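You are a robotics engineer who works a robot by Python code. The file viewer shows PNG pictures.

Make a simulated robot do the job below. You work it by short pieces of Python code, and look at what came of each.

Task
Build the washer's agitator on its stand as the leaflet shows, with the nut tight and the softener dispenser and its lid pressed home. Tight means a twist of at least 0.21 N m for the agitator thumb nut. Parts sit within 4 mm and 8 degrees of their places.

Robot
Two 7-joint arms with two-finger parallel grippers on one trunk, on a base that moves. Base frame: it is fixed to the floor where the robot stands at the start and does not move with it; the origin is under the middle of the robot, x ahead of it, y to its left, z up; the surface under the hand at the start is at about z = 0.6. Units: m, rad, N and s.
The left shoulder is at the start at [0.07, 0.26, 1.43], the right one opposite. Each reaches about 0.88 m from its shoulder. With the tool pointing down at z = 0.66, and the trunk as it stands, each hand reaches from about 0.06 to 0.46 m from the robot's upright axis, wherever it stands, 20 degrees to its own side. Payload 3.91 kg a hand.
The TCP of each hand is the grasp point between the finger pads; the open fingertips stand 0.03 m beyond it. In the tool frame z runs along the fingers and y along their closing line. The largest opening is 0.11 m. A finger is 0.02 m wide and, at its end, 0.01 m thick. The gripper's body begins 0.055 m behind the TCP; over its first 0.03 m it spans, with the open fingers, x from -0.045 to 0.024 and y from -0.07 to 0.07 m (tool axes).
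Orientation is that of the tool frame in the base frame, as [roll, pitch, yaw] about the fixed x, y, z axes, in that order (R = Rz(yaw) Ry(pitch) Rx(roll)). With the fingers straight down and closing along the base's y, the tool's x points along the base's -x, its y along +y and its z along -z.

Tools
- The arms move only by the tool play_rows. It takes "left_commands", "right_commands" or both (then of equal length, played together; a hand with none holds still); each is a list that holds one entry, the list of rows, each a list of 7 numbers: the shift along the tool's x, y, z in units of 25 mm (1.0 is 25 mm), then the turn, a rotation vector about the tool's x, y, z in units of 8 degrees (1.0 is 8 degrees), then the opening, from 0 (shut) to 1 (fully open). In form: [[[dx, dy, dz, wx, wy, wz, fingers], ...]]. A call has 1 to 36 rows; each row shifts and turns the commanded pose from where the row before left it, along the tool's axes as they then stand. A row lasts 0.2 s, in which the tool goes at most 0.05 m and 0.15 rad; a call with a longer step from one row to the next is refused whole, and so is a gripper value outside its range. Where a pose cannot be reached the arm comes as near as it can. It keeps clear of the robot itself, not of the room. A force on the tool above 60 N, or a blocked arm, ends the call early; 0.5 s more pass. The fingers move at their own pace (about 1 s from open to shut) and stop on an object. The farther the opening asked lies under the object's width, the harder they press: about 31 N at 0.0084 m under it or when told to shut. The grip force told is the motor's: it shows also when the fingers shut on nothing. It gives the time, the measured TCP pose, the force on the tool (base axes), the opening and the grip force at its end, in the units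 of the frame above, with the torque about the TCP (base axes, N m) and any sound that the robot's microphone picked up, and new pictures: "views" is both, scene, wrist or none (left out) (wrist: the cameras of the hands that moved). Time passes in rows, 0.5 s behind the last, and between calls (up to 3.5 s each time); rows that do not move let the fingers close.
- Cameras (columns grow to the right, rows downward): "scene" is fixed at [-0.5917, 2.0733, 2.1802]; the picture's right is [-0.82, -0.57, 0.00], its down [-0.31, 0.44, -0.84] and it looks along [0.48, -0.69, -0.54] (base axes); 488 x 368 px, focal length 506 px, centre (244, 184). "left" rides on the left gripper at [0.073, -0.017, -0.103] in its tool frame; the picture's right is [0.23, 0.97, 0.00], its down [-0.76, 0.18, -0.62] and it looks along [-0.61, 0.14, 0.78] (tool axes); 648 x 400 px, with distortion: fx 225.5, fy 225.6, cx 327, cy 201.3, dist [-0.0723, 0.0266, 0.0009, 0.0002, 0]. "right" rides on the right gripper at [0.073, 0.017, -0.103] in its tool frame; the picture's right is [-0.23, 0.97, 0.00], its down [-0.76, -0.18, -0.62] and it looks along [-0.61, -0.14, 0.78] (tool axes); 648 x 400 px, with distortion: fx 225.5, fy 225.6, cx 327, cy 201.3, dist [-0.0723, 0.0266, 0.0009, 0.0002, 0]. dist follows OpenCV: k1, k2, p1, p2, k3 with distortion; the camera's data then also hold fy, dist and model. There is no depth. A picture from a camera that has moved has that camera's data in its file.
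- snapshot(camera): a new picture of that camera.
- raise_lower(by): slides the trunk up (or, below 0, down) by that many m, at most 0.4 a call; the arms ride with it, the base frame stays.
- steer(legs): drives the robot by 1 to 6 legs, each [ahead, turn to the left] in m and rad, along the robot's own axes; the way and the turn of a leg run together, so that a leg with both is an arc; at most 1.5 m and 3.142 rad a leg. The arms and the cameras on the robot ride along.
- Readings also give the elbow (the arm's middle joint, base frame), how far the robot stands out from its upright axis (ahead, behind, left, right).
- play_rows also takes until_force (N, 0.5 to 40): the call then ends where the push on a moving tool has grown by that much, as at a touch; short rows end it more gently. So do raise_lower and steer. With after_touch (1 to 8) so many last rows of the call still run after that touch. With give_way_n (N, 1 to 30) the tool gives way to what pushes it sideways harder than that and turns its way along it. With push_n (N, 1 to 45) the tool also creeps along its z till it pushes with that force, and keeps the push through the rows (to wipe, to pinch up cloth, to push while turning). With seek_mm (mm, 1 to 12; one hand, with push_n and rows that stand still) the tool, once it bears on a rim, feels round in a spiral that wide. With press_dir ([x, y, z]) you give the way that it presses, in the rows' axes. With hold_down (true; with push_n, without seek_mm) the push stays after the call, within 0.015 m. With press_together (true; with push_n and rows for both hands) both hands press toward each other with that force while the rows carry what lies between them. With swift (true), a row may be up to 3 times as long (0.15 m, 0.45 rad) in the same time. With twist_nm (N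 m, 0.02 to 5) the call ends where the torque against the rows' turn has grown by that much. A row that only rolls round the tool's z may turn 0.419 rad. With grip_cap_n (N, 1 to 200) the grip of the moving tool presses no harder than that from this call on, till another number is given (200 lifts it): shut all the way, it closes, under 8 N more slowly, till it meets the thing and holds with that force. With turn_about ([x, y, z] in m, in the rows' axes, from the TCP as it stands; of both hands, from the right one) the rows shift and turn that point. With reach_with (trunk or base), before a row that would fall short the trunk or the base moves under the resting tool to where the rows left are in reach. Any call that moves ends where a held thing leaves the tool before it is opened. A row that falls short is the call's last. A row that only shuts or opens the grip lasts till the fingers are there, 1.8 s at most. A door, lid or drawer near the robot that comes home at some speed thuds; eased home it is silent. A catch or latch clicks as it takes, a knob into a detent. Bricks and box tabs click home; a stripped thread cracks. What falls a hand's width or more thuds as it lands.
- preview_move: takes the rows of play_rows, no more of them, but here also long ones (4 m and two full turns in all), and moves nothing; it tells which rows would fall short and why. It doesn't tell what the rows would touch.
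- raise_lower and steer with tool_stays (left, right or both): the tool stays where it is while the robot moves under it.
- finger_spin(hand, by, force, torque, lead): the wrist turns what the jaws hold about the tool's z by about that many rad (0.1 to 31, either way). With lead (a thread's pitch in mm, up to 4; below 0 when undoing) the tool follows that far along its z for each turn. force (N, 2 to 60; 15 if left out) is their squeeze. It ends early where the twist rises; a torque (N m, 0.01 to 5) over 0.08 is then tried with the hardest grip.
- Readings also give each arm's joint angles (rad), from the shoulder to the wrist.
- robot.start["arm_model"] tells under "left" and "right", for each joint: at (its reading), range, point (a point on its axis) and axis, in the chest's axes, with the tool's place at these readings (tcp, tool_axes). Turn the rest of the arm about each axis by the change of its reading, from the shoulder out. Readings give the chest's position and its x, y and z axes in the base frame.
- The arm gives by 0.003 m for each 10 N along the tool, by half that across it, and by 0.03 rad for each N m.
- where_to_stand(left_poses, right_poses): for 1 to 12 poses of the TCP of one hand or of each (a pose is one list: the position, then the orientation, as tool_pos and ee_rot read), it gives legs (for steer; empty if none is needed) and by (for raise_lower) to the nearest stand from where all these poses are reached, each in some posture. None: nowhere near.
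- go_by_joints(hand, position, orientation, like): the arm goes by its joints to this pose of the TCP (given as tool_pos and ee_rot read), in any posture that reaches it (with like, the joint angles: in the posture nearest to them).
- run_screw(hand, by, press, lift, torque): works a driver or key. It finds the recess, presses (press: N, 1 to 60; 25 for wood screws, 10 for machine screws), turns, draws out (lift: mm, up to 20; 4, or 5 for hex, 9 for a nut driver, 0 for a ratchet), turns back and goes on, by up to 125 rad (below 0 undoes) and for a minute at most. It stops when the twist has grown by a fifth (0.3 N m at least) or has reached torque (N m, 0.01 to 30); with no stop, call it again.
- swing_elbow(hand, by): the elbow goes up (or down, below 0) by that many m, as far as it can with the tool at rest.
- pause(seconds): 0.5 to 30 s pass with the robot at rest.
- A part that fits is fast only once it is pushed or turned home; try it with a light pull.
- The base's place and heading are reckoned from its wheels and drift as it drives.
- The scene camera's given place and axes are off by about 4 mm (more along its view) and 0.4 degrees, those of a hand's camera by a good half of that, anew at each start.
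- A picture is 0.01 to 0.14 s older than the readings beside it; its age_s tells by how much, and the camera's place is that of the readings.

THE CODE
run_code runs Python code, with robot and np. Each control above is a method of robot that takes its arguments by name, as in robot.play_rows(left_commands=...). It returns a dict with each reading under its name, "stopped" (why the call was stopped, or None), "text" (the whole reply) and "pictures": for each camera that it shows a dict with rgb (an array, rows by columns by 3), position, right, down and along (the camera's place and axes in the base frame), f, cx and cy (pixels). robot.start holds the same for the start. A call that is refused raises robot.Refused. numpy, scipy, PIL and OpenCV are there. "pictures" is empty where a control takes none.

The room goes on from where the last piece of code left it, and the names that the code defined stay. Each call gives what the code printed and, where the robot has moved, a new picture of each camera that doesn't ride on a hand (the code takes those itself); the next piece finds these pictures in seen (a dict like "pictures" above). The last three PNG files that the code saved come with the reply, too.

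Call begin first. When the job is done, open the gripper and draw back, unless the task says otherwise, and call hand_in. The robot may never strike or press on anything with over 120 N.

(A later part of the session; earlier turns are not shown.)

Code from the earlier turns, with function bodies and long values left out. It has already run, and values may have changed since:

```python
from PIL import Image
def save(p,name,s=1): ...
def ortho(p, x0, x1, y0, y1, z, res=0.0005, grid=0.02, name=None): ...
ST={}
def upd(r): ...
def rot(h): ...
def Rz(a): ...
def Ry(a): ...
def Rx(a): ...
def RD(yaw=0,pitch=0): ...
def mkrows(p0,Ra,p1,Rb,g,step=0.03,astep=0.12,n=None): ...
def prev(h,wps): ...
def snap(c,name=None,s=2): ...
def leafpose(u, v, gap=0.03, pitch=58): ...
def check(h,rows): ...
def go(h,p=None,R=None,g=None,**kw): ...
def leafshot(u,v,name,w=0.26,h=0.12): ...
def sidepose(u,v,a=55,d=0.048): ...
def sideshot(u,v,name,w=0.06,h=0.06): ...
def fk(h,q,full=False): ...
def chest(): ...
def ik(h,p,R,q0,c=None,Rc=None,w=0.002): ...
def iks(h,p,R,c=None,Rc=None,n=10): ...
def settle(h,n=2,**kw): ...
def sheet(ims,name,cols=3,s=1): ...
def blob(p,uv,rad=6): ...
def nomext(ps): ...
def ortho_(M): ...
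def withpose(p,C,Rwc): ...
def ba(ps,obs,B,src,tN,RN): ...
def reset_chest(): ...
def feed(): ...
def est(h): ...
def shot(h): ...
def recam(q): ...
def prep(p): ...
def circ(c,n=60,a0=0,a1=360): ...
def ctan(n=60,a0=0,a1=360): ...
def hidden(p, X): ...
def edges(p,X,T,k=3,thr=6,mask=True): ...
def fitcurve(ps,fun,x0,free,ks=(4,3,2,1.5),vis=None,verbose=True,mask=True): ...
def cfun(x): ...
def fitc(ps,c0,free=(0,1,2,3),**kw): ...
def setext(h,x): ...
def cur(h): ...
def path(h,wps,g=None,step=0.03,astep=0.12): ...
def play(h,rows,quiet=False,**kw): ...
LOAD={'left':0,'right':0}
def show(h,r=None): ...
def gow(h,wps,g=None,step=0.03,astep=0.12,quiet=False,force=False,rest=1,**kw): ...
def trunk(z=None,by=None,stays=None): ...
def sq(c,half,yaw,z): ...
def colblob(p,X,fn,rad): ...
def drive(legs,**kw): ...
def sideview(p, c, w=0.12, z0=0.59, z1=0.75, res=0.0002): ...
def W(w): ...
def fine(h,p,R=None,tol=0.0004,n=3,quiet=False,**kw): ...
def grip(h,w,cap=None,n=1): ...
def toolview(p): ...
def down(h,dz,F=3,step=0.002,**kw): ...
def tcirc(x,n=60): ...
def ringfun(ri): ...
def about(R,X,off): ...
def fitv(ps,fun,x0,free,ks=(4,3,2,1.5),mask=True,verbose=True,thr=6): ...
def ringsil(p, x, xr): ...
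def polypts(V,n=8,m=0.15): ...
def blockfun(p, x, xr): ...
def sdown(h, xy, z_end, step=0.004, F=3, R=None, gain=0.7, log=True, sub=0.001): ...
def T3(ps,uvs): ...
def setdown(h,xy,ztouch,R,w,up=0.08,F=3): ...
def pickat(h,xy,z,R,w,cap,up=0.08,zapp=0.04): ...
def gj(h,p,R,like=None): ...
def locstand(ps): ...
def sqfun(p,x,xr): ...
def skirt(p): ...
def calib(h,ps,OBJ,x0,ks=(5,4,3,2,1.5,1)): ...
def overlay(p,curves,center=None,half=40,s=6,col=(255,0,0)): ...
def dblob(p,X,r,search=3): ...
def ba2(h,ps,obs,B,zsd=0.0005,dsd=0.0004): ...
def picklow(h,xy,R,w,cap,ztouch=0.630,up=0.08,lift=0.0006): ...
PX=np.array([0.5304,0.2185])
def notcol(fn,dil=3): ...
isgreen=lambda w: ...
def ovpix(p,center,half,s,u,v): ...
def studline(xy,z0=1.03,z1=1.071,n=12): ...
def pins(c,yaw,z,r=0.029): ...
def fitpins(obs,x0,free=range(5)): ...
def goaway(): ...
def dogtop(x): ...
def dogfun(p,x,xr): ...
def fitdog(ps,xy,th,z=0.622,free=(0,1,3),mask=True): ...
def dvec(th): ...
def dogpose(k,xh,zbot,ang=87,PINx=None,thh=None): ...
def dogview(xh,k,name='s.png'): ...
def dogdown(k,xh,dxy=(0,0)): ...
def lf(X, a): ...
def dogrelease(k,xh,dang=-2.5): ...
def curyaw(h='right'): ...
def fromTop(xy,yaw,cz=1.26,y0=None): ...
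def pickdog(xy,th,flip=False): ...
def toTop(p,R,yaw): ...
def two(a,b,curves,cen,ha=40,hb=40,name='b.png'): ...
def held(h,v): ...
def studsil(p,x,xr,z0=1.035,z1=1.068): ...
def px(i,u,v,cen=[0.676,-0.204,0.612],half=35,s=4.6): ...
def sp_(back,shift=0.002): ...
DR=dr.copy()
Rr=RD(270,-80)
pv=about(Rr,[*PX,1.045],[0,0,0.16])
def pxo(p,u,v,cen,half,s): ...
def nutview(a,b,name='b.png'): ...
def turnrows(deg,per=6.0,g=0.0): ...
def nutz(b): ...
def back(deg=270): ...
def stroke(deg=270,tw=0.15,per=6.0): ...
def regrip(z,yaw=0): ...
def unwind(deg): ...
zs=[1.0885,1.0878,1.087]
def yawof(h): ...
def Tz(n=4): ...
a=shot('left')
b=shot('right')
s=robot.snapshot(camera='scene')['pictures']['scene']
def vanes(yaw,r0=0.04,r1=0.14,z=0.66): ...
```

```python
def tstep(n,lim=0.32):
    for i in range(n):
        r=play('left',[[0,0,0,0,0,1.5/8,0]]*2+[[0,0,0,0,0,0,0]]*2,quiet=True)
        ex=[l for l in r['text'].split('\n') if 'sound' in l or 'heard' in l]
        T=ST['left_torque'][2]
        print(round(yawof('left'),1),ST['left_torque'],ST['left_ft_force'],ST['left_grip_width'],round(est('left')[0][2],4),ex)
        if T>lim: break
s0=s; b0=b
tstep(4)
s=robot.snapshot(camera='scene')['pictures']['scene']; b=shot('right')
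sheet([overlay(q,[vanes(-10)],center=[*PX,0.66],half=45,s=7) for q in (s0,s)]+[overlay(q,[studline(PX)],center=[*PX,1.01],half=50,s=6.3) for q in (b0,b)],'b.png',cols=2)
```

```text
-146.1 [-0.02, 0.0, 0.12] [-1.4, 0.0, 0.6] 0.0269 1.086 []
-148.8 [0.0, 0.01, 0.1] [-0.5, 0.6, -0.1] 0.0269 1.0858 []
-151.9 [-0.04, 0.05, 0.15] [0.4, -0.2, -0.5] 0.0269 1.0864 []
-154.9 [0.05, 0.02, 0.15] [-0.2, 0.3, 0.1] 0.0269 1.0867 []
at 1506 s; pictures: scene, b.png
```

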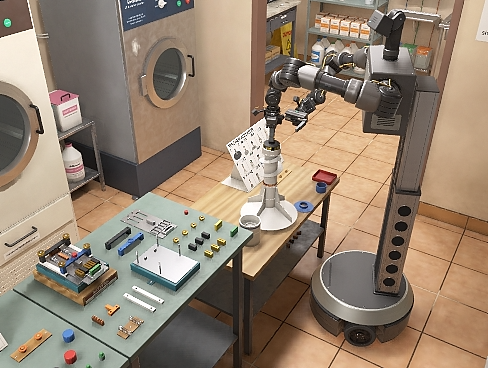

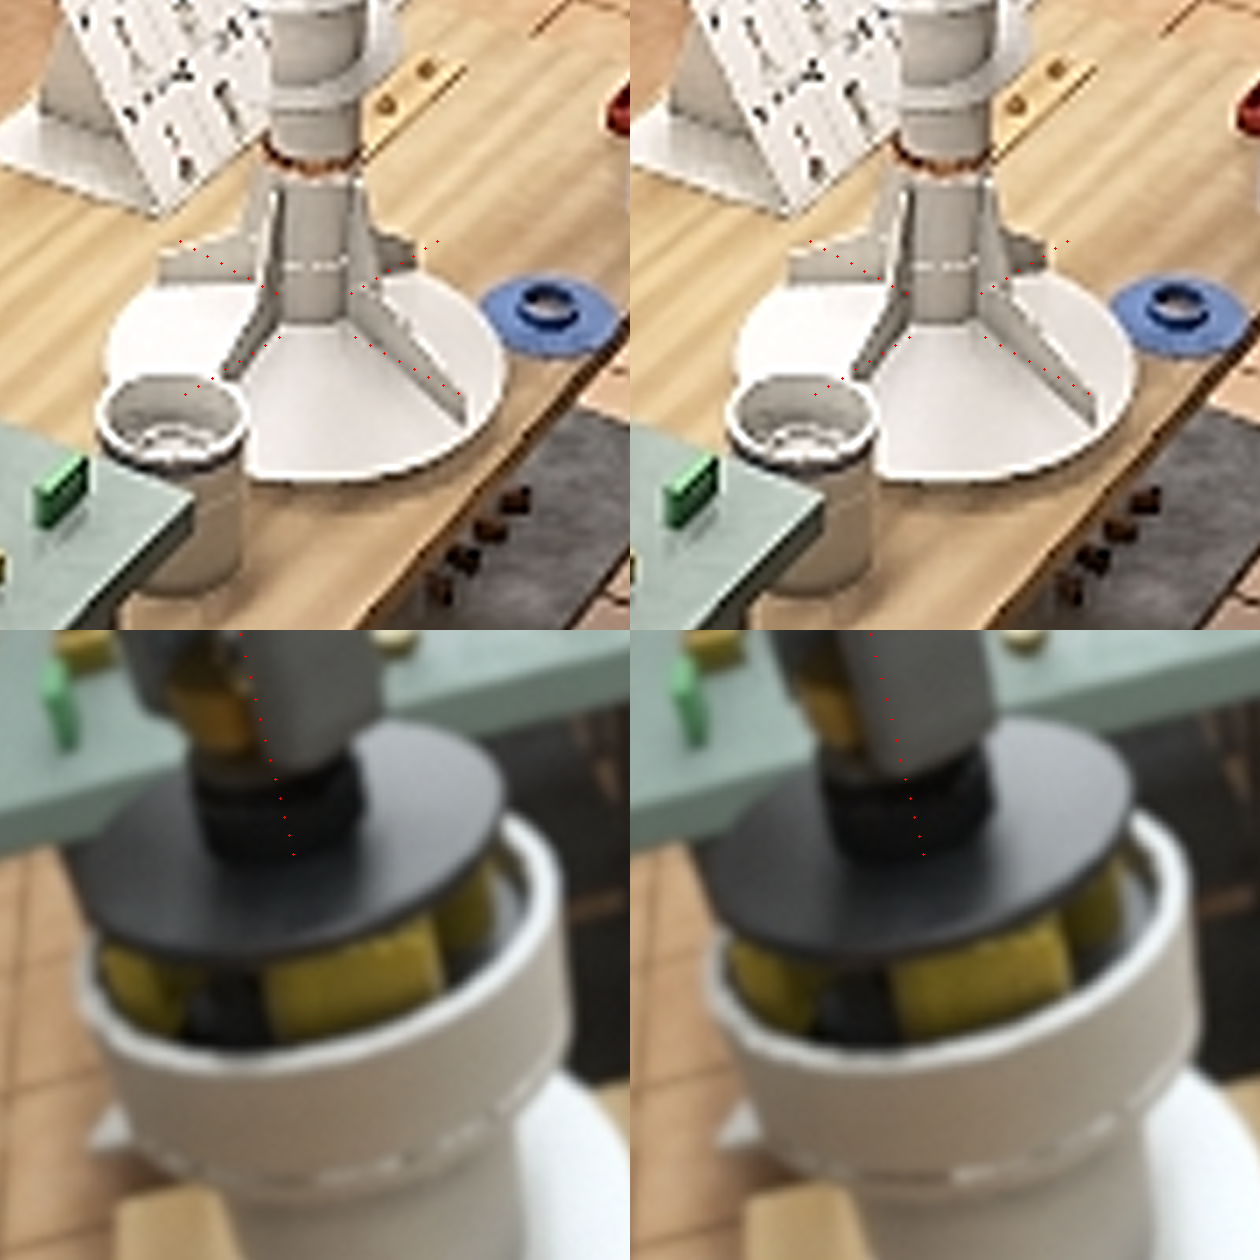

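```python
tstep(20,lim=0.30)
s=robot.snapshot(camera='scene')['pictures']['scene']; b=shot('right')
sheet([overlay(s,[vanes(-10)],center=[*PX,0.66],half=45,s=7),overlay(b,[studline(PX)],center=[*PX,1.03],half=50,s=6.3)],'b.png',cols=2)
```

```text
-157.9 [0.02, 0.01, 0.13] [-0.7, 0.4, 0.0] 0.0269 1.0861 []
-161.1 [-0.01, 0.08, 0.1] [-0.2, 0.8, 2.1] 0.0269 1.0861 []
-164.0 [0.06, -0.04, 0.15] [0.0, 1.0, 1.7] 0.0269 1.0867 []
-166.9 [0.05, 0.03, 0.15] [0.7, 1.6, 3.0] 0.0269 1.0871 []
-170.1 [-0.03, 0.0, 0.13] [0.3, 1.0, 0.5] 0.0269 1.0871 []
-172.9 [0.01, 0.0, 0.12] [-0.6, 1.3, 0.8] 0.0269 1.0864 []
-176.1 [0.01, 0.01, 0.12] [-0.1, 1.6, 0.5] 0.0269 1.0866 []
-178.9 [0.0, -0.04, 0.16] [-0.5, 1.6, 1.2] 0.0269 1.0869 []
178.0 [0.03, 0.01, 0.16] [-0.4, 0.7, 1.3] 0.0269 1.086 []
175.1 [-0.02, 0.04, 0.12] [0.2, 0.9, -0.5] 0.0269 1.0865 []
172.0 [0.0, 0.03, 0.15] [-0.1, 1.3, 1.7] 0.0269 1.0861 []
169.0 [-0.02, 0.0, 0.16] [-0.2, 0.8, 0.6] 0.0269 1.0865 []
166.0 [-0.05, 0.02, 0.09] [-0.4, -0.1, 0.9] 0.0269 1.0866 []
162.9 [-0.01, -0.02, 0.16] [-0.3, 0.6, -0.5] 0.0269 1.0865 []
160.0 [-0.03, 0.01, 0.18] [-0.2, 1.4, -0.1] 0.0269 1.0865 []
157.0 [-0.02, 0.04, 0.18] [0.5, 0.8, -0.5] 0.0269 1.0863 []
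154.1 [0.04, 0.04, 0.14] [-0.7, 1.1, -0.1] 0.0269 1.0864 []
151.1 [0.02, -0.01, 0.18] [-1.1, 0.7, -0.3] 0.0269 1.0867 []
147.9 [0.02, -0.04, 0.17] [-0.4, 1.3, 0.6] 0.0274 1.0865 []
145.6 [0.05, -0.03, 0.45] [-0.8, 1.8, -0.3] 0.0274 1.0853 []
at 1525 s; pictures: scene, b.png
```

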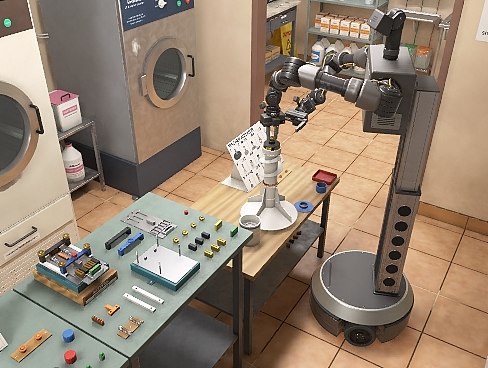

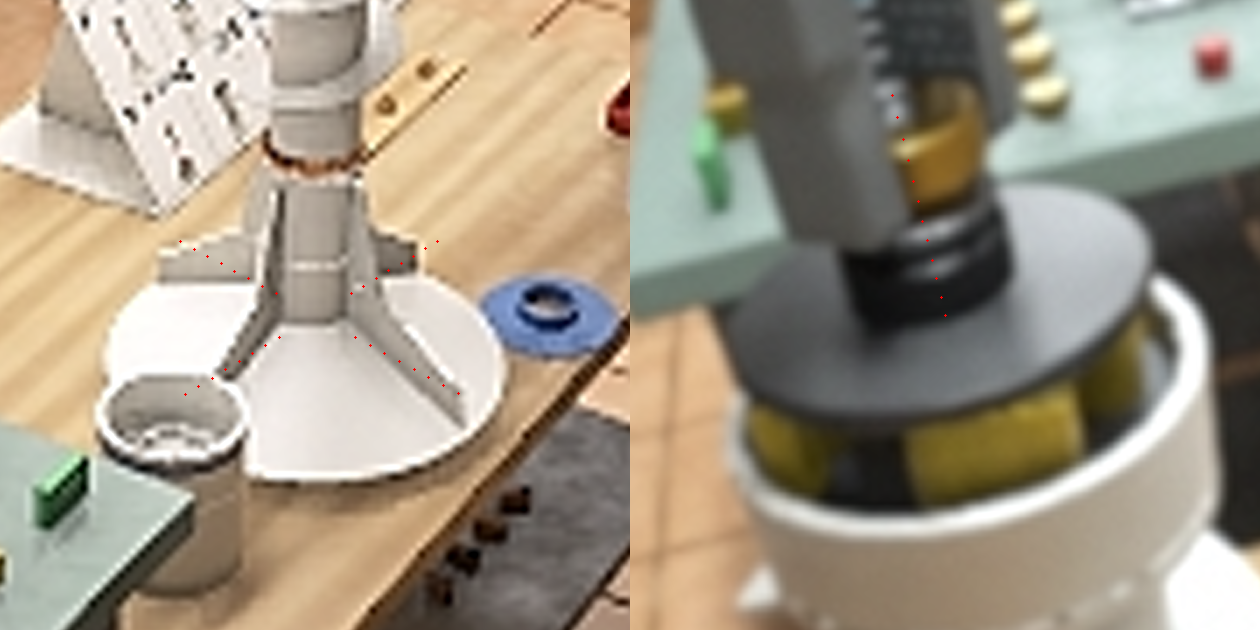

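```python
for i in range(5):
    r=upd(robot.pause(seconds=0.5)); print(round(yawof('left'),2),ST['left_torque'],ST['left_ft_force'],ST['left_grip_width'],round(est('left')[0][2],4),[l for l in r['text'].split('\n') if 'sound' in l or 'heard' in l])
a=shot('left'); b=shot('right'); nutview(a,b)
```

```text
145.57 [0.04, -0.04, 0.49] [-1.3, 1.1, -0.1] 0.0274 1.0853 []
145.52 [0.05, -0.01, 0.42] [-0.8, 1.1, 0.0] 0.0274 1.0853 []
145.52 [0.05, -0.03, 0.46] [0.1, 0.9, -0.4] 0.0274 1.0853 []
145.49 [0.01, -0.02, 0.46] [0.0, 0.0, -0.4] 0.0274 1.0853 []
145.49 [0.02, -0.05, 0.47] [-0.2, 0.6, 0.0] 0.0274 1.0853 []
at 1527 s; pictures: scene, b.png
```

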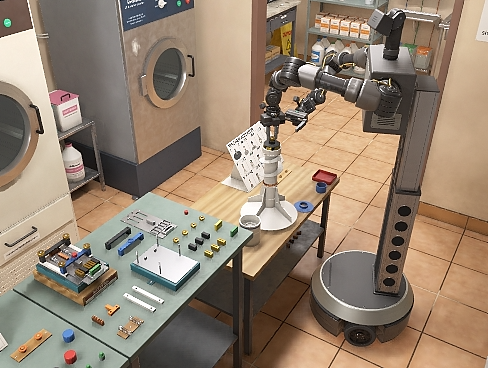

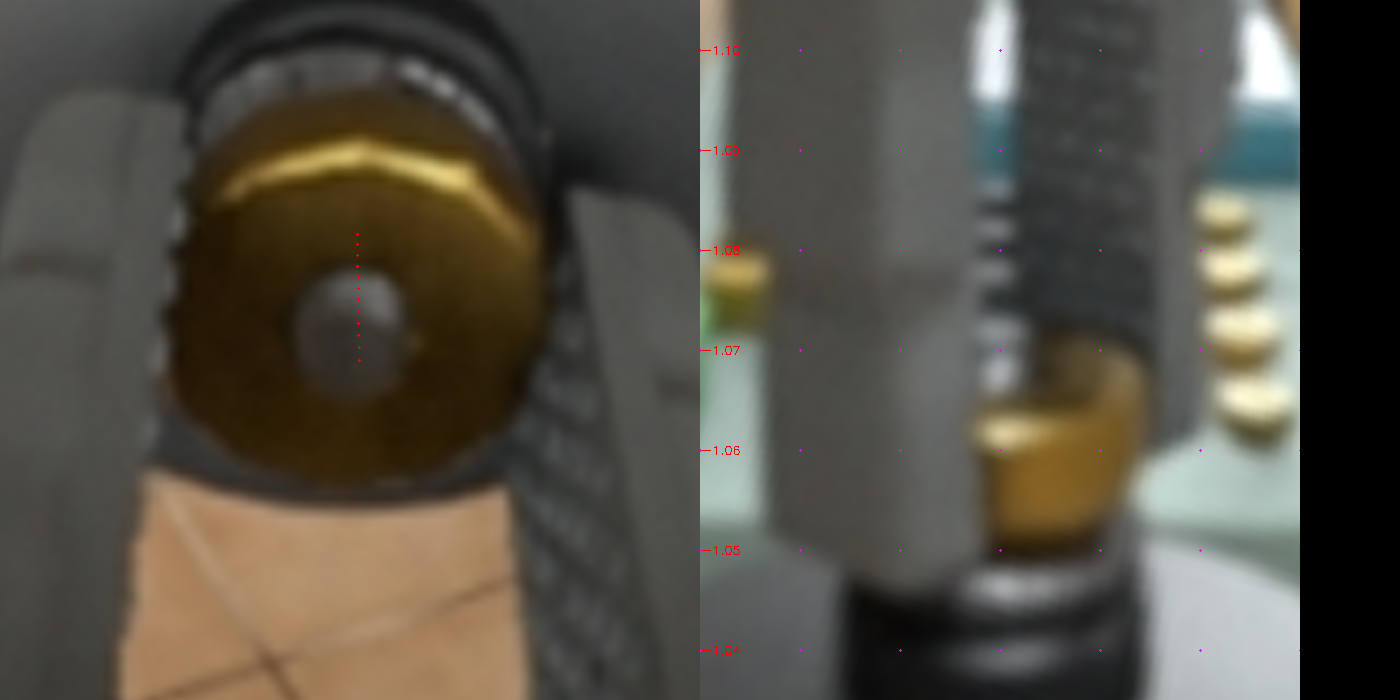

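```python
save(a,'a.png',2)
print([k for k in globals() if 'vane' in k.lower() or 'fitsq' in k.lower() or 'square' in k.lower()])
im=ortho(a,0.37,0.69,0.06,0.38,0.655,res=0.0004,grid=0.04)
Image.fromarray(im).save('b.png')
```

```text
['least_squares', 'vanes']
at 1527 s; pictures: a.png, b.png
```

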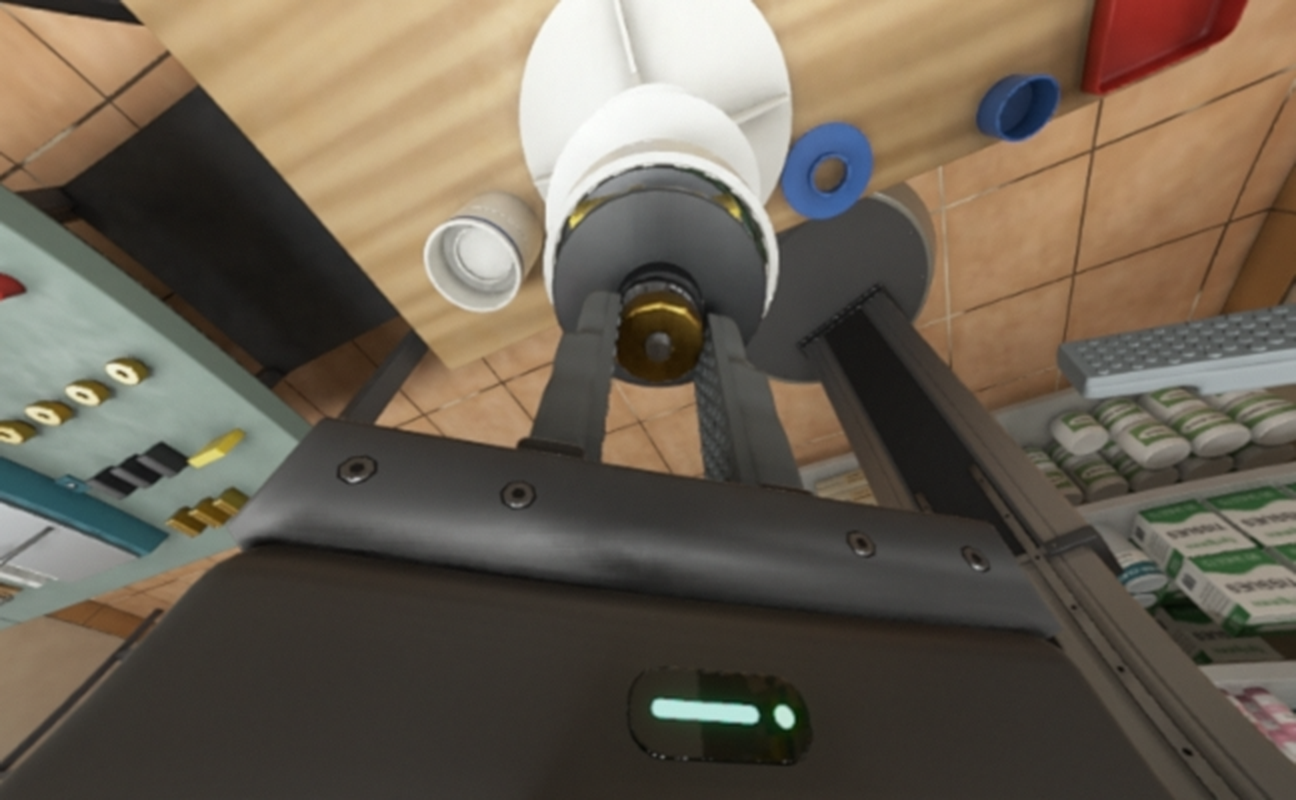

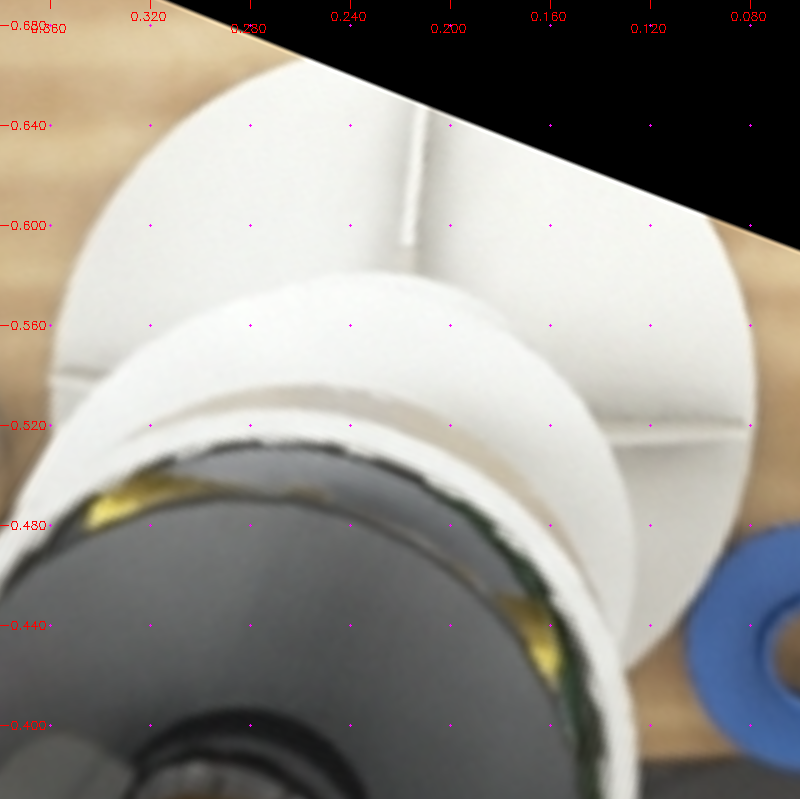

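```python
ims=[]
for i in range(4):
    r=play('left',[[0,0,0,0,0,-1.0/8,0]]*2+[[0,0,0,0,0,0,0]]*2,quiet=True)
    print(round(yawof('left'),1),ST['left_torque'],ST['left_ft_force'],ST['left_grip_width'])
    a=shot('left'); ims.append(ortho(a,0.48,0.58,0.06,0.38,0.655,res=0.0004,grid=0))
    if ST['left_torque'][2]<-0.1: break
sheet(ims,'b.png',cols=1)
```

```text
146.8 [0.04, -0.07, 0.01] [0.4, 1.1, 0.5] 0.0274
148.3 [0.0, 0.05, -0.01] [0.8, 0.0, -0.8] 0.0274
150.4 [-0.01, -0.01, -0.01] [-0.4, -0.5, -0.6] 0.0274
152.7 [0.02, 0.02, -0.02] [-0.5, -0.6, 0.3] 0.0274
at 1531 s; pictures: scene, b.png
```

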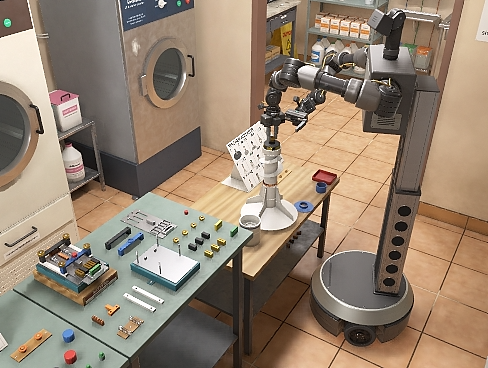

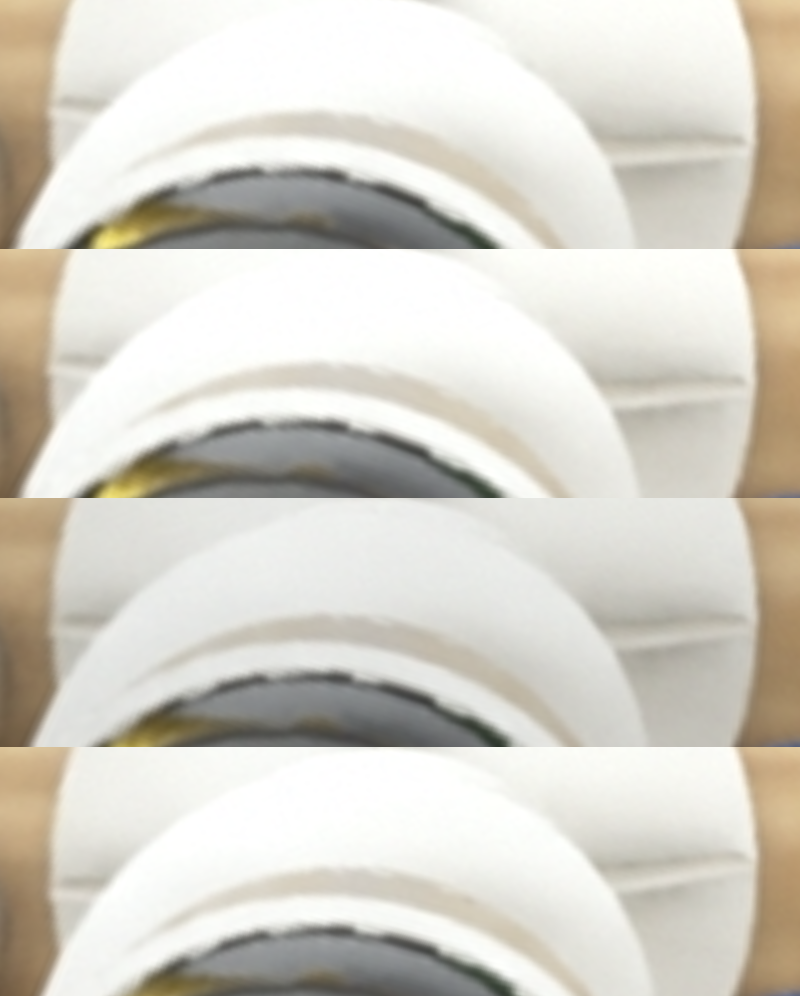

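```python
grip('left',0.042)
go('left',[0.5299,0.2182,1.135],None,step=0.01,quiet=True)
n=12; play('left',[[0,0,0,0,0,-117/n/8,W(0.06)]]*n+[[0,0,0,0,0,0,W(0.09)]]*3)
# lower the viewer for a level look under the nut
Rr2=RD(270,-112); 
cam=lambda R,p: p+R@np.array([0.073,0.017,-0.103])
p2=np.array([0.5304,0.075,1.025]); print(cam(Rr2,p2),check('right',path('right',[(p2,Rr2)],None,0.03,0.12)))
b0=shot('right')
go('right',p2,Rr2,rest=3)
b=shot('right'); a=shot('left')
sheet([sideview(q,[0.53,0.218],w=0.12,z0=0.98,z1=1.085,res=0.00018) for q in (b0,b)],'b.png',cols=2); save(a,'a.png',2)
```

```text
left p=[0.5293 0.2189 1.0862] rpy=[ -0.2  -0.3 152.8] F=[0.1, 0.1, 0.0] T=[0.02, -0.03, -0.03] w=0.0423 gf=0.0
left p=[0.5308 0.2188 1.1352] rpy=[  0.1  -0.  -90.2] F=[-0.2, -0.8, 0.3] T=[-0.01, 0.02, 0.0] w=0.0899 gf=0.1
[ 0.5474 -0.0478  1.0541] (True, 'every row is in reach')
right p=[0.5296 0.0755 1.0247] rpy=[-179.7   68.    90.2] F=[-0.5, 0.8, -0.2] T=[-0.03, -0.02, -0.01] w=0.1099 gf=0.1
at 1539 s; pictures: scene, b.png, a.png
```

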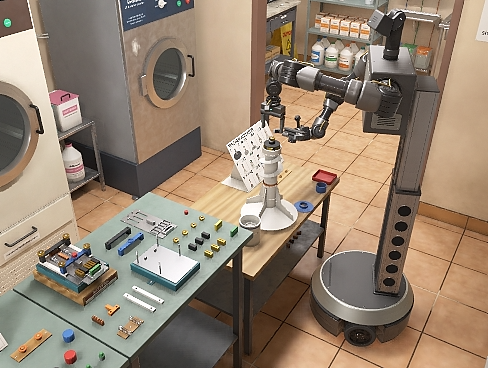

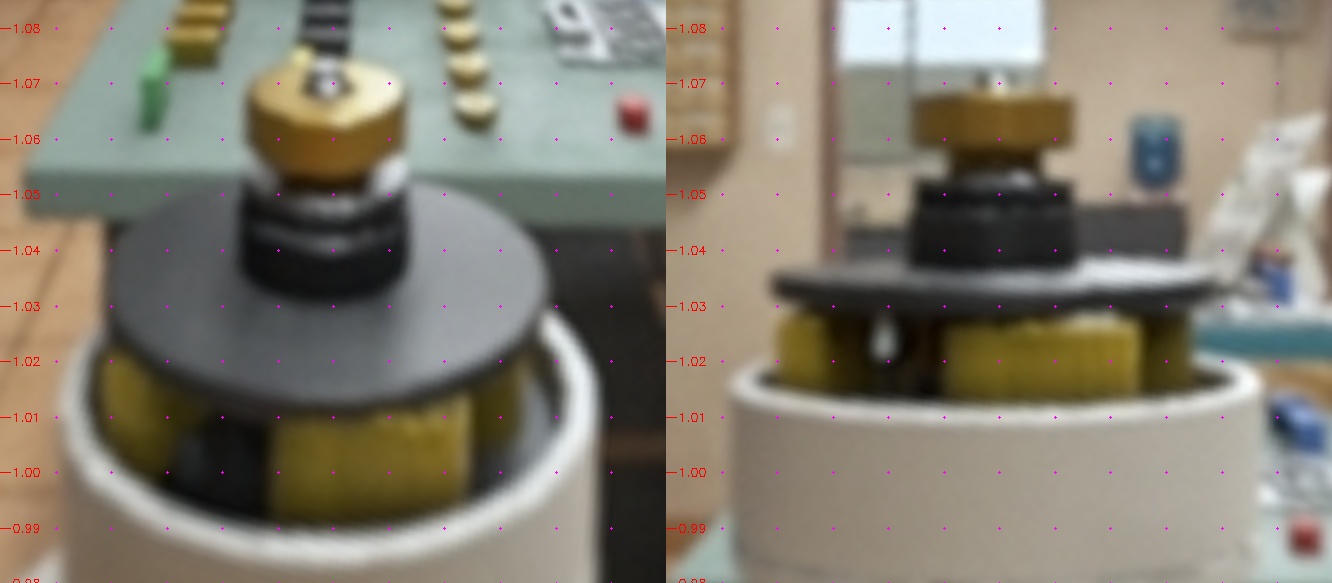

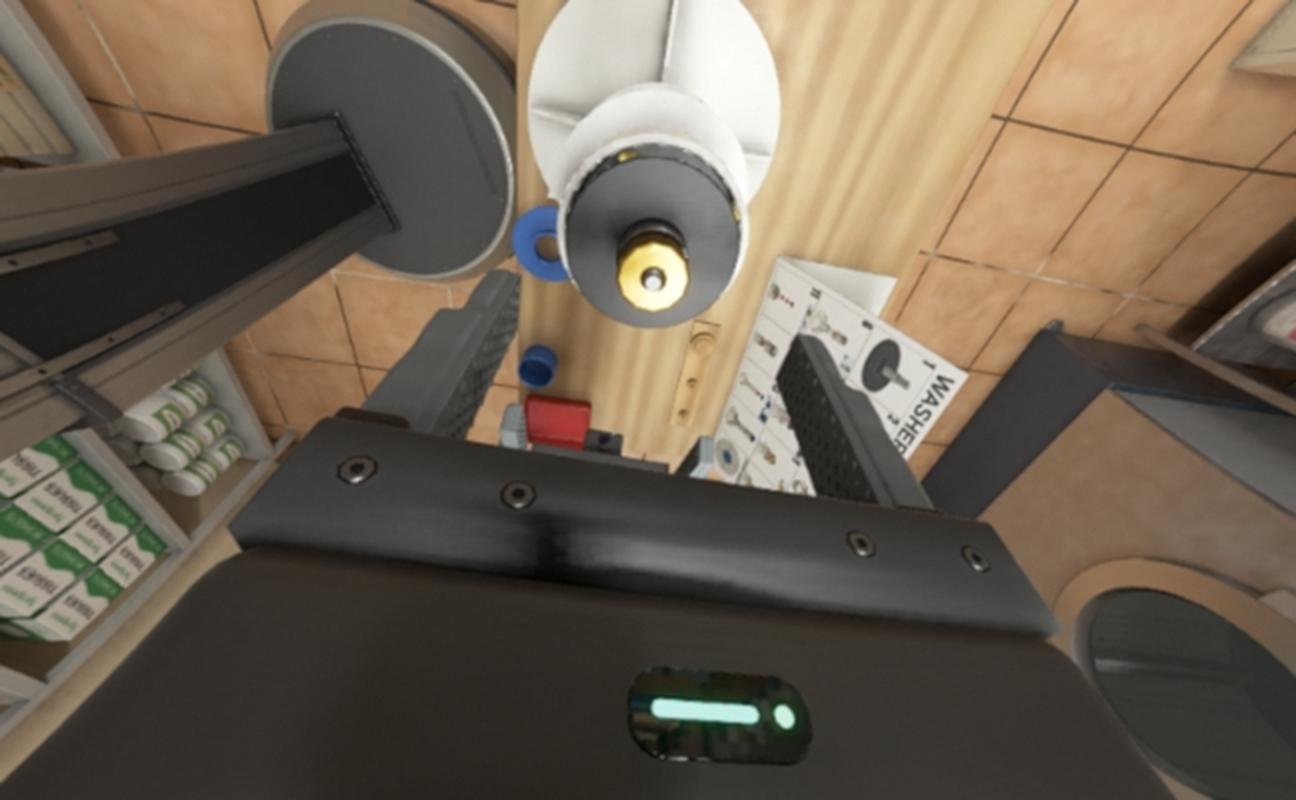

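```python
V=[]
for yaw in (-45,-135,-225,-315):
    pass
print(check('left',path('left',[([*PX,1.135],RD(y)) for y in (-135,-180,-225,-270,-310)],None,0.1,0.4)))
```

```text
(True, 'every row is in reach')
at 1539 s; pictures: scene
```

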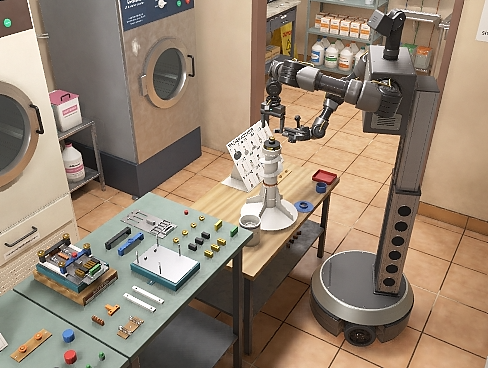

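```python
gow('right',[(pv,Rr),([0.56,-0.02,1.10],RD(270,-40)),([0.56,-0.08,1.13],RD(270))],quiet=True)
V=[]
for yaw in (27,-63,-153,-243):
    d=np.array([np.cos(np.radians(yaw+180)),np.sin(np.radians(yaw+180))])
    y0=[-90,27,-63,-153][len(V)]
    gow('left',[([*(PX+0.04*d),1.125],RD((yaw+y0)/2)),([*(PX+0.075*d),1.11],RD(yaw))],quiet=True,rest=3); V.append(shot('left'))
    go('left',[*(PX+0.05*d),1.13],None,quiet=True,rest=0)
def dogs3(cy,th,c=(0.5298,0.2182)):
    out=[]
    for k,p in enumerate(pins(c,cy,1.030)):
        X=dogtop(np.array([*p,np.radians(cy+90*k+th)/10]))[0][24:]
        out+= [X, X-[0,0,0.022]]
    return out
sheet([overlay(v,dogs3(2,84),center=[*(PX+0.02*np.array([np.cos(np.radians(y+180)),np.sin(np.radians(y+180))])),1.022],half=45,s=7) for v,y in zip(V,(27,-63,-153,-243))],'b.png',cols=2)
```

```text
Traceback (most recent call last):
  File "code176", line 6, in <module>
    gow('left',[([*(PX+0.04*d),1.125],RD((yaw+y0)/2)),([*(PX+0.075*d),1.11],RD(yaw))],quiet=True,rest=3); V.append(shot('left'))
    ~~~^^^^^^^^^^^^^^^^^^^^^^^^^^^^^^^^^^^^^^^^^^^^^^^^^^^^^^^^^^^^^^^^^^^^^^^^^^^^^^^^^^^^^^^^^^^^^^^^^
  File "code25", line 40, in gow
    if not ok: raise RuntimeError(t)
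               ^^^^^^^^^^^^^^^^^^^^^
RuntimeError: left hand would fall short: row 17, 18 (row 17: joint 5, 7 at its end (1 is at the shoulder); short by 0.005 m and 0.105 rad; another posture of the arm reaches the last pose; with reach_with the robot looks for a place from which the rows are in reach)
at 1543 s; pictures: scene
```

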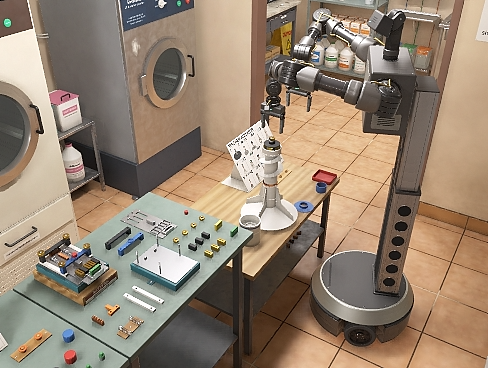

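```python
V=[]; Y=(5,-63,-153,-243); AZ=(207,117,27,-63)
for yaw,az in zip(Y,AZ):
    d=np.array([np.cos(np.radians(az)),np.sin(np.radians(az))])
    y0=[-90,*Y][len(V)]
    gow('left',[([*(PX+0.04*d),1.125],RD((yaw+y0)/2)),([*(PX+0.075*d),1.11],RD(yaw))],quiet=True,rest=3); V.append(shot('left'))
    go('left',[*(PX+0.05*d),1.13],None,quiet=True,rest=0)
def dogs3(cy,th,c=(0.5298,0.2182)):
    out=[]
    for k,p in enumerate(pins(c,cy,1.030)):
        X=dogtop(np.array([*p,np.radians(cy+90*k+th)/10]))[0][24:]
        out+= [X, X-[0,0,0.022]]
    return out
sheet([overlay(v,dogs3(2,84),center=[*(PX+0.02*np.array([np.cos(np.radians(y)),np.sin(np.radians(y))])),1.022],half=45,s=7) for v,y in zip(V,AZ)],'b.png',cols=2)
```

```text
at 1560 s; pictures: scene, b.png
```

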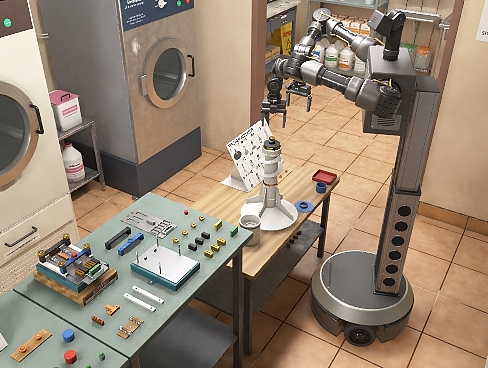

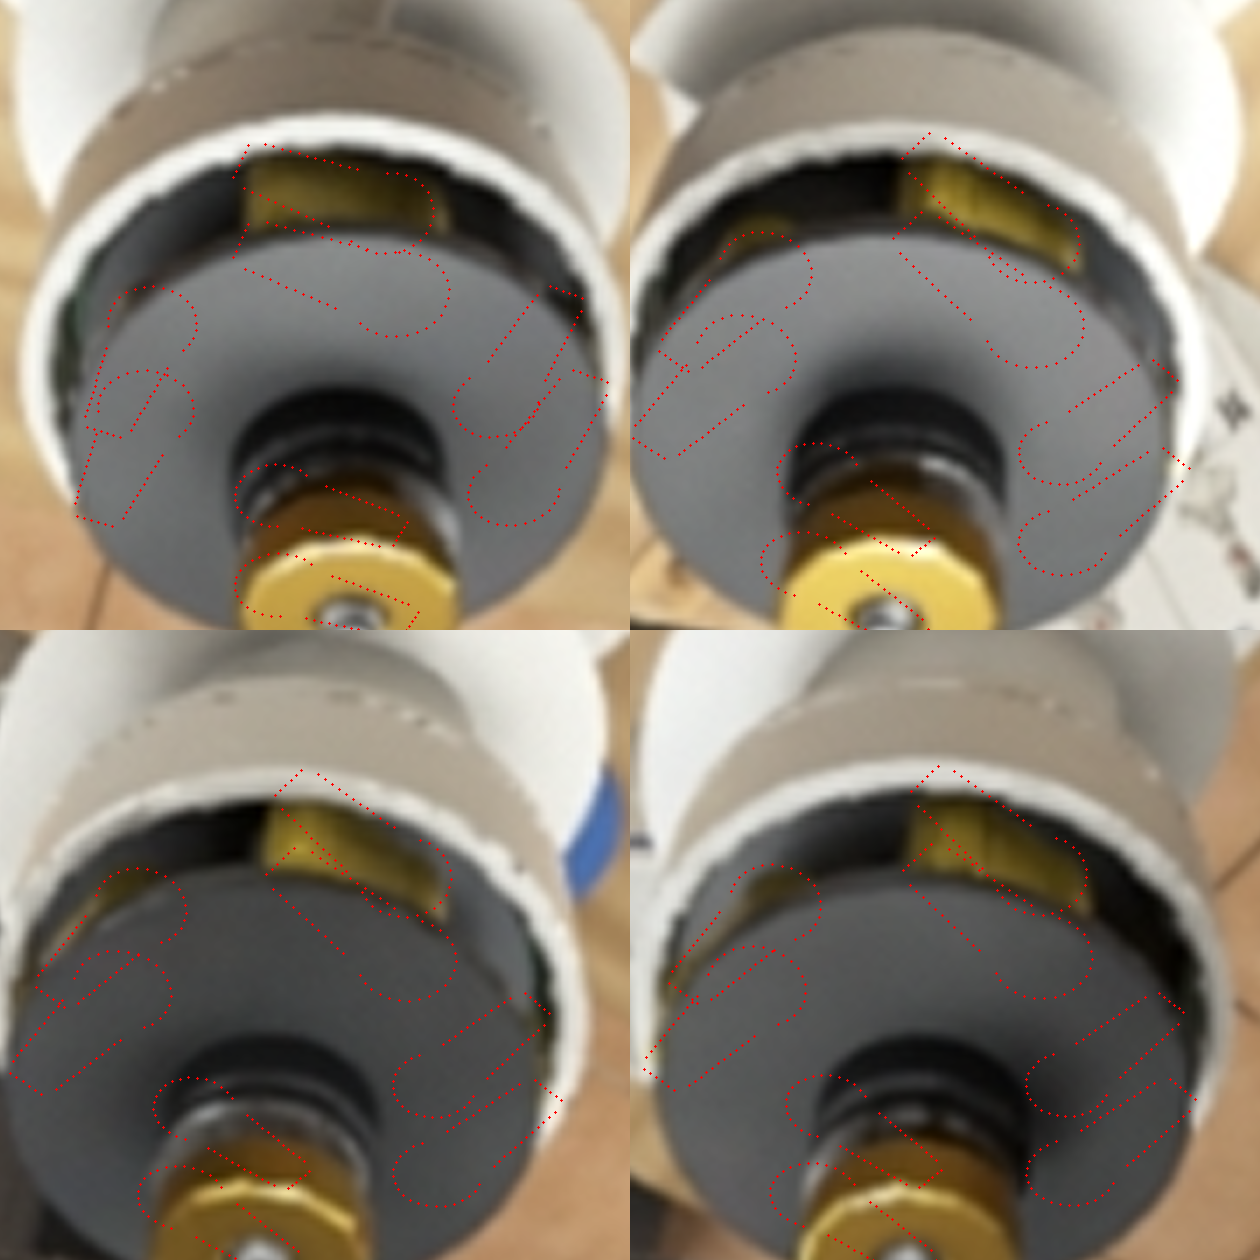

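```python
go('left',[*PX,1.14],RD(-170),quiet=True); go('left',[*PX,1.14],RD(-90),g=1.0,quiet=True)
fine('left',[*PX,1.13],RD(-90),tol=0.001,quiet=True); a=shot('left')
gow('left',[([0.50,0.43,1.14],RD(-90)),([0.498,0.445,0.98],RD(-90))],quiet=True)
trunk(1.26,stays='right')
V=[]
for yaw,dx,dy in [(-30,0,0),(-150,0,0),(-90,0,0)]:
    go('left',[0.498+dx,0.445+dy,0.775],RD(yaw),g=1.0,quiet=True,rest=3); V.append(shot('left'))
def rimf(x):
    a,b=cfun(x[:4]); c,d=cfun(np.r_[x[:3],x[4]]); return np.r_[a,c],np.r_[b,d]
dr=fitcurve(V,rimf,[*DR,0.049],[0,1,2,3,4],ks=(3,2,1.5))
for v in V: fitcurve([v],rimf,dr,[0,1],ks=(2,1.5))
seat=fitcurve(V,rimf,[dr[0],dr[1],0.678,0.034,0.031],[0,1,2,3,4],ks=(4,3,2,1.5))
sheet([overlay(v,[rimf(dr)[0],rimf(seat)[0]],center=[dr[0],dr[1],0.71],half=90,s=3.5) for v in V],'b.png',cols=2)
```

```text
chest z 1.2555
fit [0.4972 0.4461 0.7227 0.0522 0.0483] n 328 med 0.38 inl 0.58
fit [0.4979 0.4453 0.7227 0.0522 0.0483] n 113 med 0.23 inl 0.7
fit [0.4972 0.4462 0.7227 0.0522 0.0483] n 117 med 0.13 inl 0.89
fit [0.4967 0.4459 0.7227 0.0522 0.0483] n 110 med 0.4 inl 0.57
fit [0.4973 0.4461 0.6793 0.0329 0.0329] n 347 med 0.6 inl 0.47
at 1581 s; pictures: scene, b.png
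```

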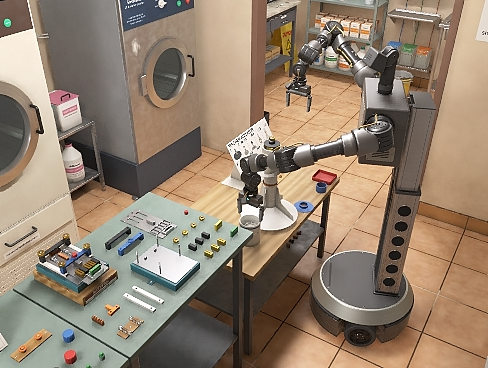

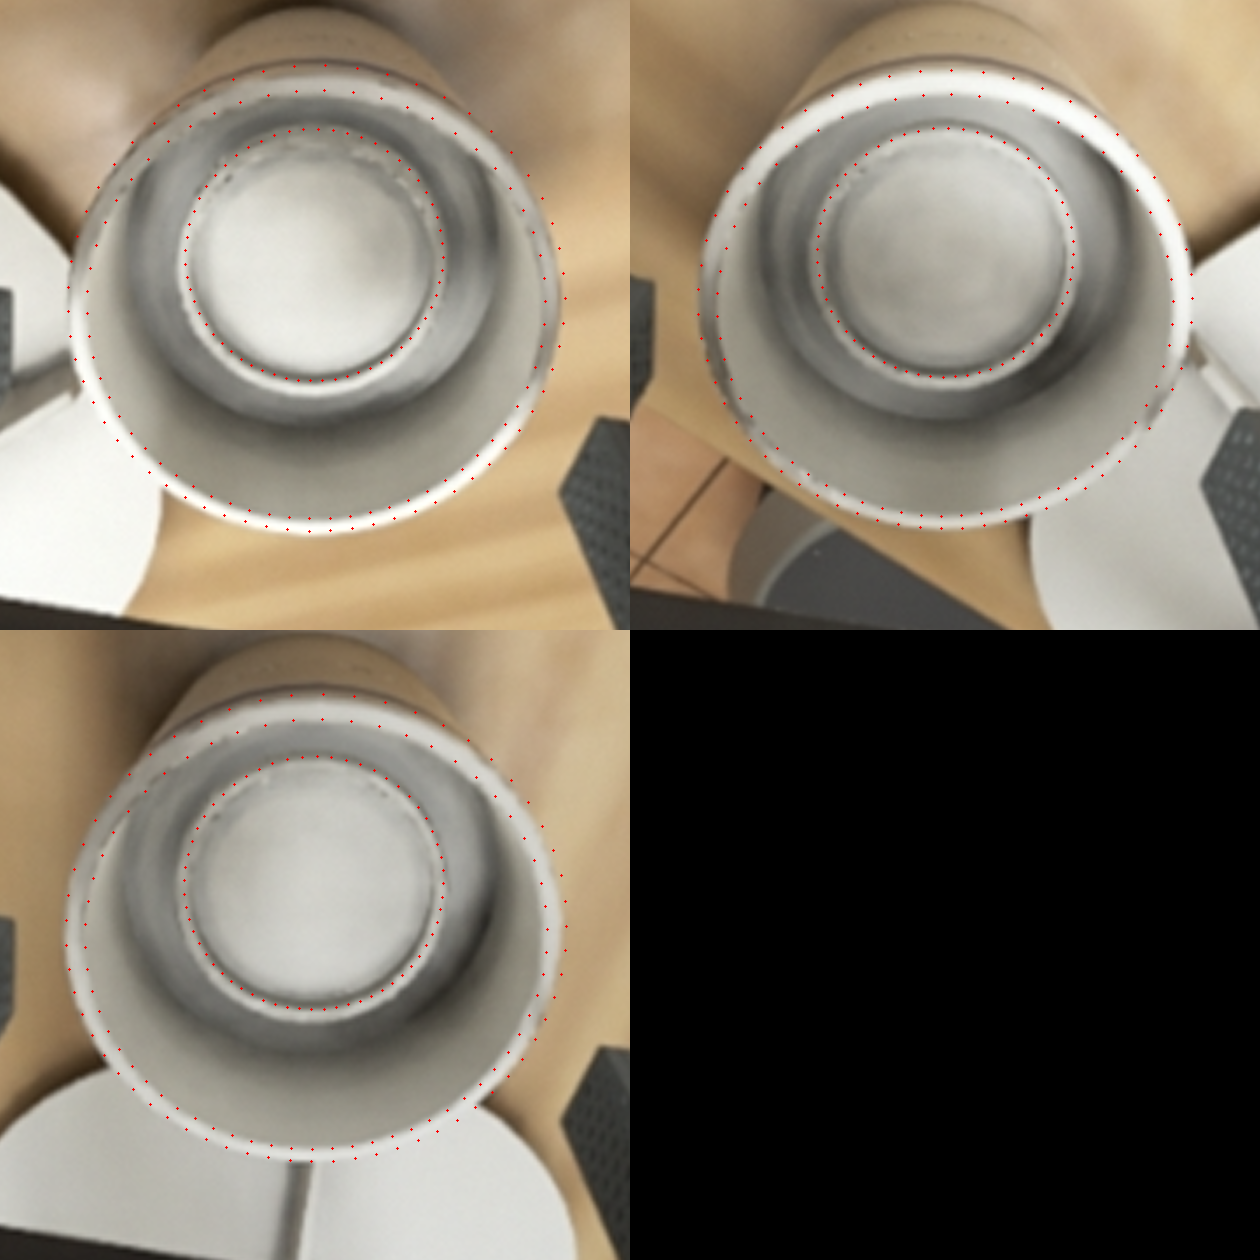

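```python
tg=(0.4968,0.4460); RN=RD(-90)
fine('left',[*tg,0.759],RN,tol=0.0005)
r=sdown('left',tg,0.742,step=0.003,F=1.8,R=RN,sub=0.001)
if not r['stopped']: r=sdown('left',tg,0.694,step=0.008,F=2,R=RN,sub=0.002)
a=shot('left'); save(a,'a.png',2)
```

```text
left p=[0.4972 0.4455 0.759 ] rpy=[ -0.1   0.1 -89.8] F=[-0.4, 0.7, 0.1] T=[0.03, 0.0, 0.0] w=0.1100 gf=0.0
[  0.8  -0.1 756.3] [ -1.3   0.  752.9] [  1.    0.8 750.4] [ -1.    0.1 747.3] [ -0.4   0.4 744.9] [ -0.1   0.3 741.8] 
left p=[0.4967 0.4463 0.7418] rpy=[ -0.1   0.1 -89.7] F=[0.0, 0.2, -0.5] T=[0.04, 0.01, 0.02] w=0.1100 gf=0.1
[  0.2  -0.7 733.5] [ -0.1   1.4 726. ] [ -0.5  -0.4 717.6] [  0.5  -0.8 709.7] [  1.    1.9 702.5] [ -1.    0.5 694.1] 
left p=[0.4958 0.4465 0.6941] rpy=[ -0.2   0.1 -90.2] F=[-0.6, 0.3, 0.3] T=[0.0, -0.01, 0.01] w=0.1100 gf=0.0
at 1598 s; pictures: scene, a.png
```

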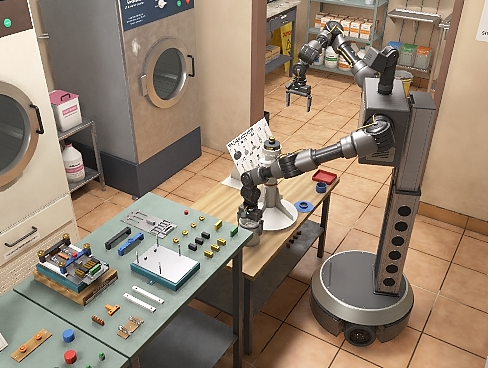

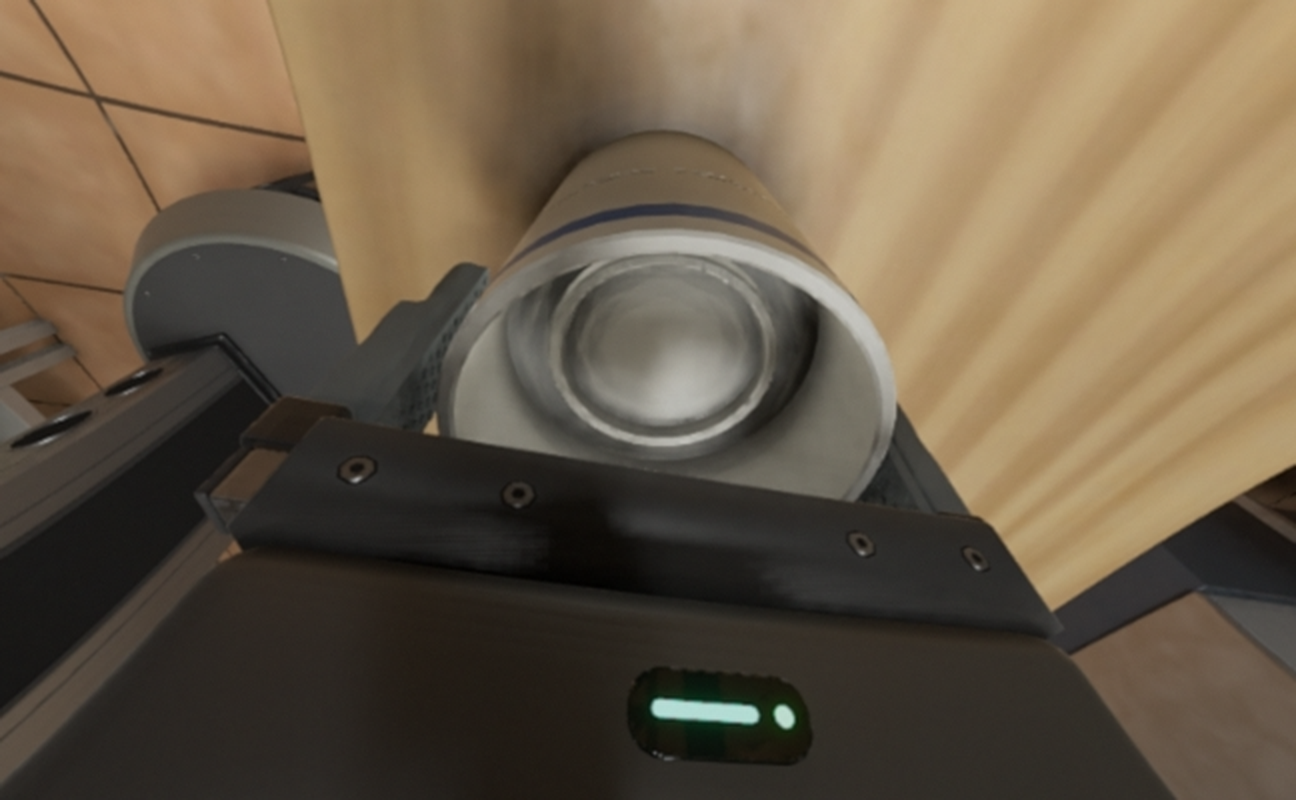

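```python
fine('left',[*tg,0.694],RN,tol=0.0005)
grip('left',0,cap=200); pg,Rg=est('left'); print(pg)
go('left',cur('left')[0]+[0,0,0.015],None,step=0.004,rest=3)
LOAD['left']=max(0,-ST['left_ft_force'][2])
go('left',[0.48,0.46,0.86],RN,step=0.02,rest=2)
a=shot('left'); t=toolview(a)
zt=0.7227-pg[2]
dt=fitcurve([t],rimf,[0,0,zt,0.0522,0.0483],[0,1,2],ks=(4,3,2,1.5))
Image.fromarray(overlay(t,[rimf(dt)[0],circ([dt[0],dt[1],dt[2]-0.1227,0.0522])],center=[0,0,0.01],half=130,s=3.5)).save('b.png')
```

```text
left p=[0.4976 0.4448 0.6934] rpy=[ -0.2   0.  -89.7] F=[0.0, 0.5, 0.1] T=[-0.03, 0.0, -0.01] w=0.1100 gf=0.0
left p=[0.4971 0.4456 0.6929] rpy=[ -0.3   0.1 -89.7] F=[0.0, 0.5, 0.2] T=[-0.01, -0.04, -0.01] w=0.1038 gf=30.3
[0.4971 0.4456 0.6929]
left p=[0.4971 0.4447 0.7084] rpy=[ -0.4   0.  -89.7] F=[0.1, -0.3, -1.5] T=[-0.01, -0.01, 0.02] w=0.1038 gf=30.8
left p=[0.4791 0.4611 0.8606] rpy=[ -0.    0.2 -90.1] F=[0.1, -0.2, -1.7] T=[0.01, 0.0, 0.0] w=0.1038 gf=31.3
fit [-0.0001 -0.0006  0.029   0.0522  0.0483] n 47 med 0.26 inl 0.77
at 1605 s; pictures: scene, b.png
```

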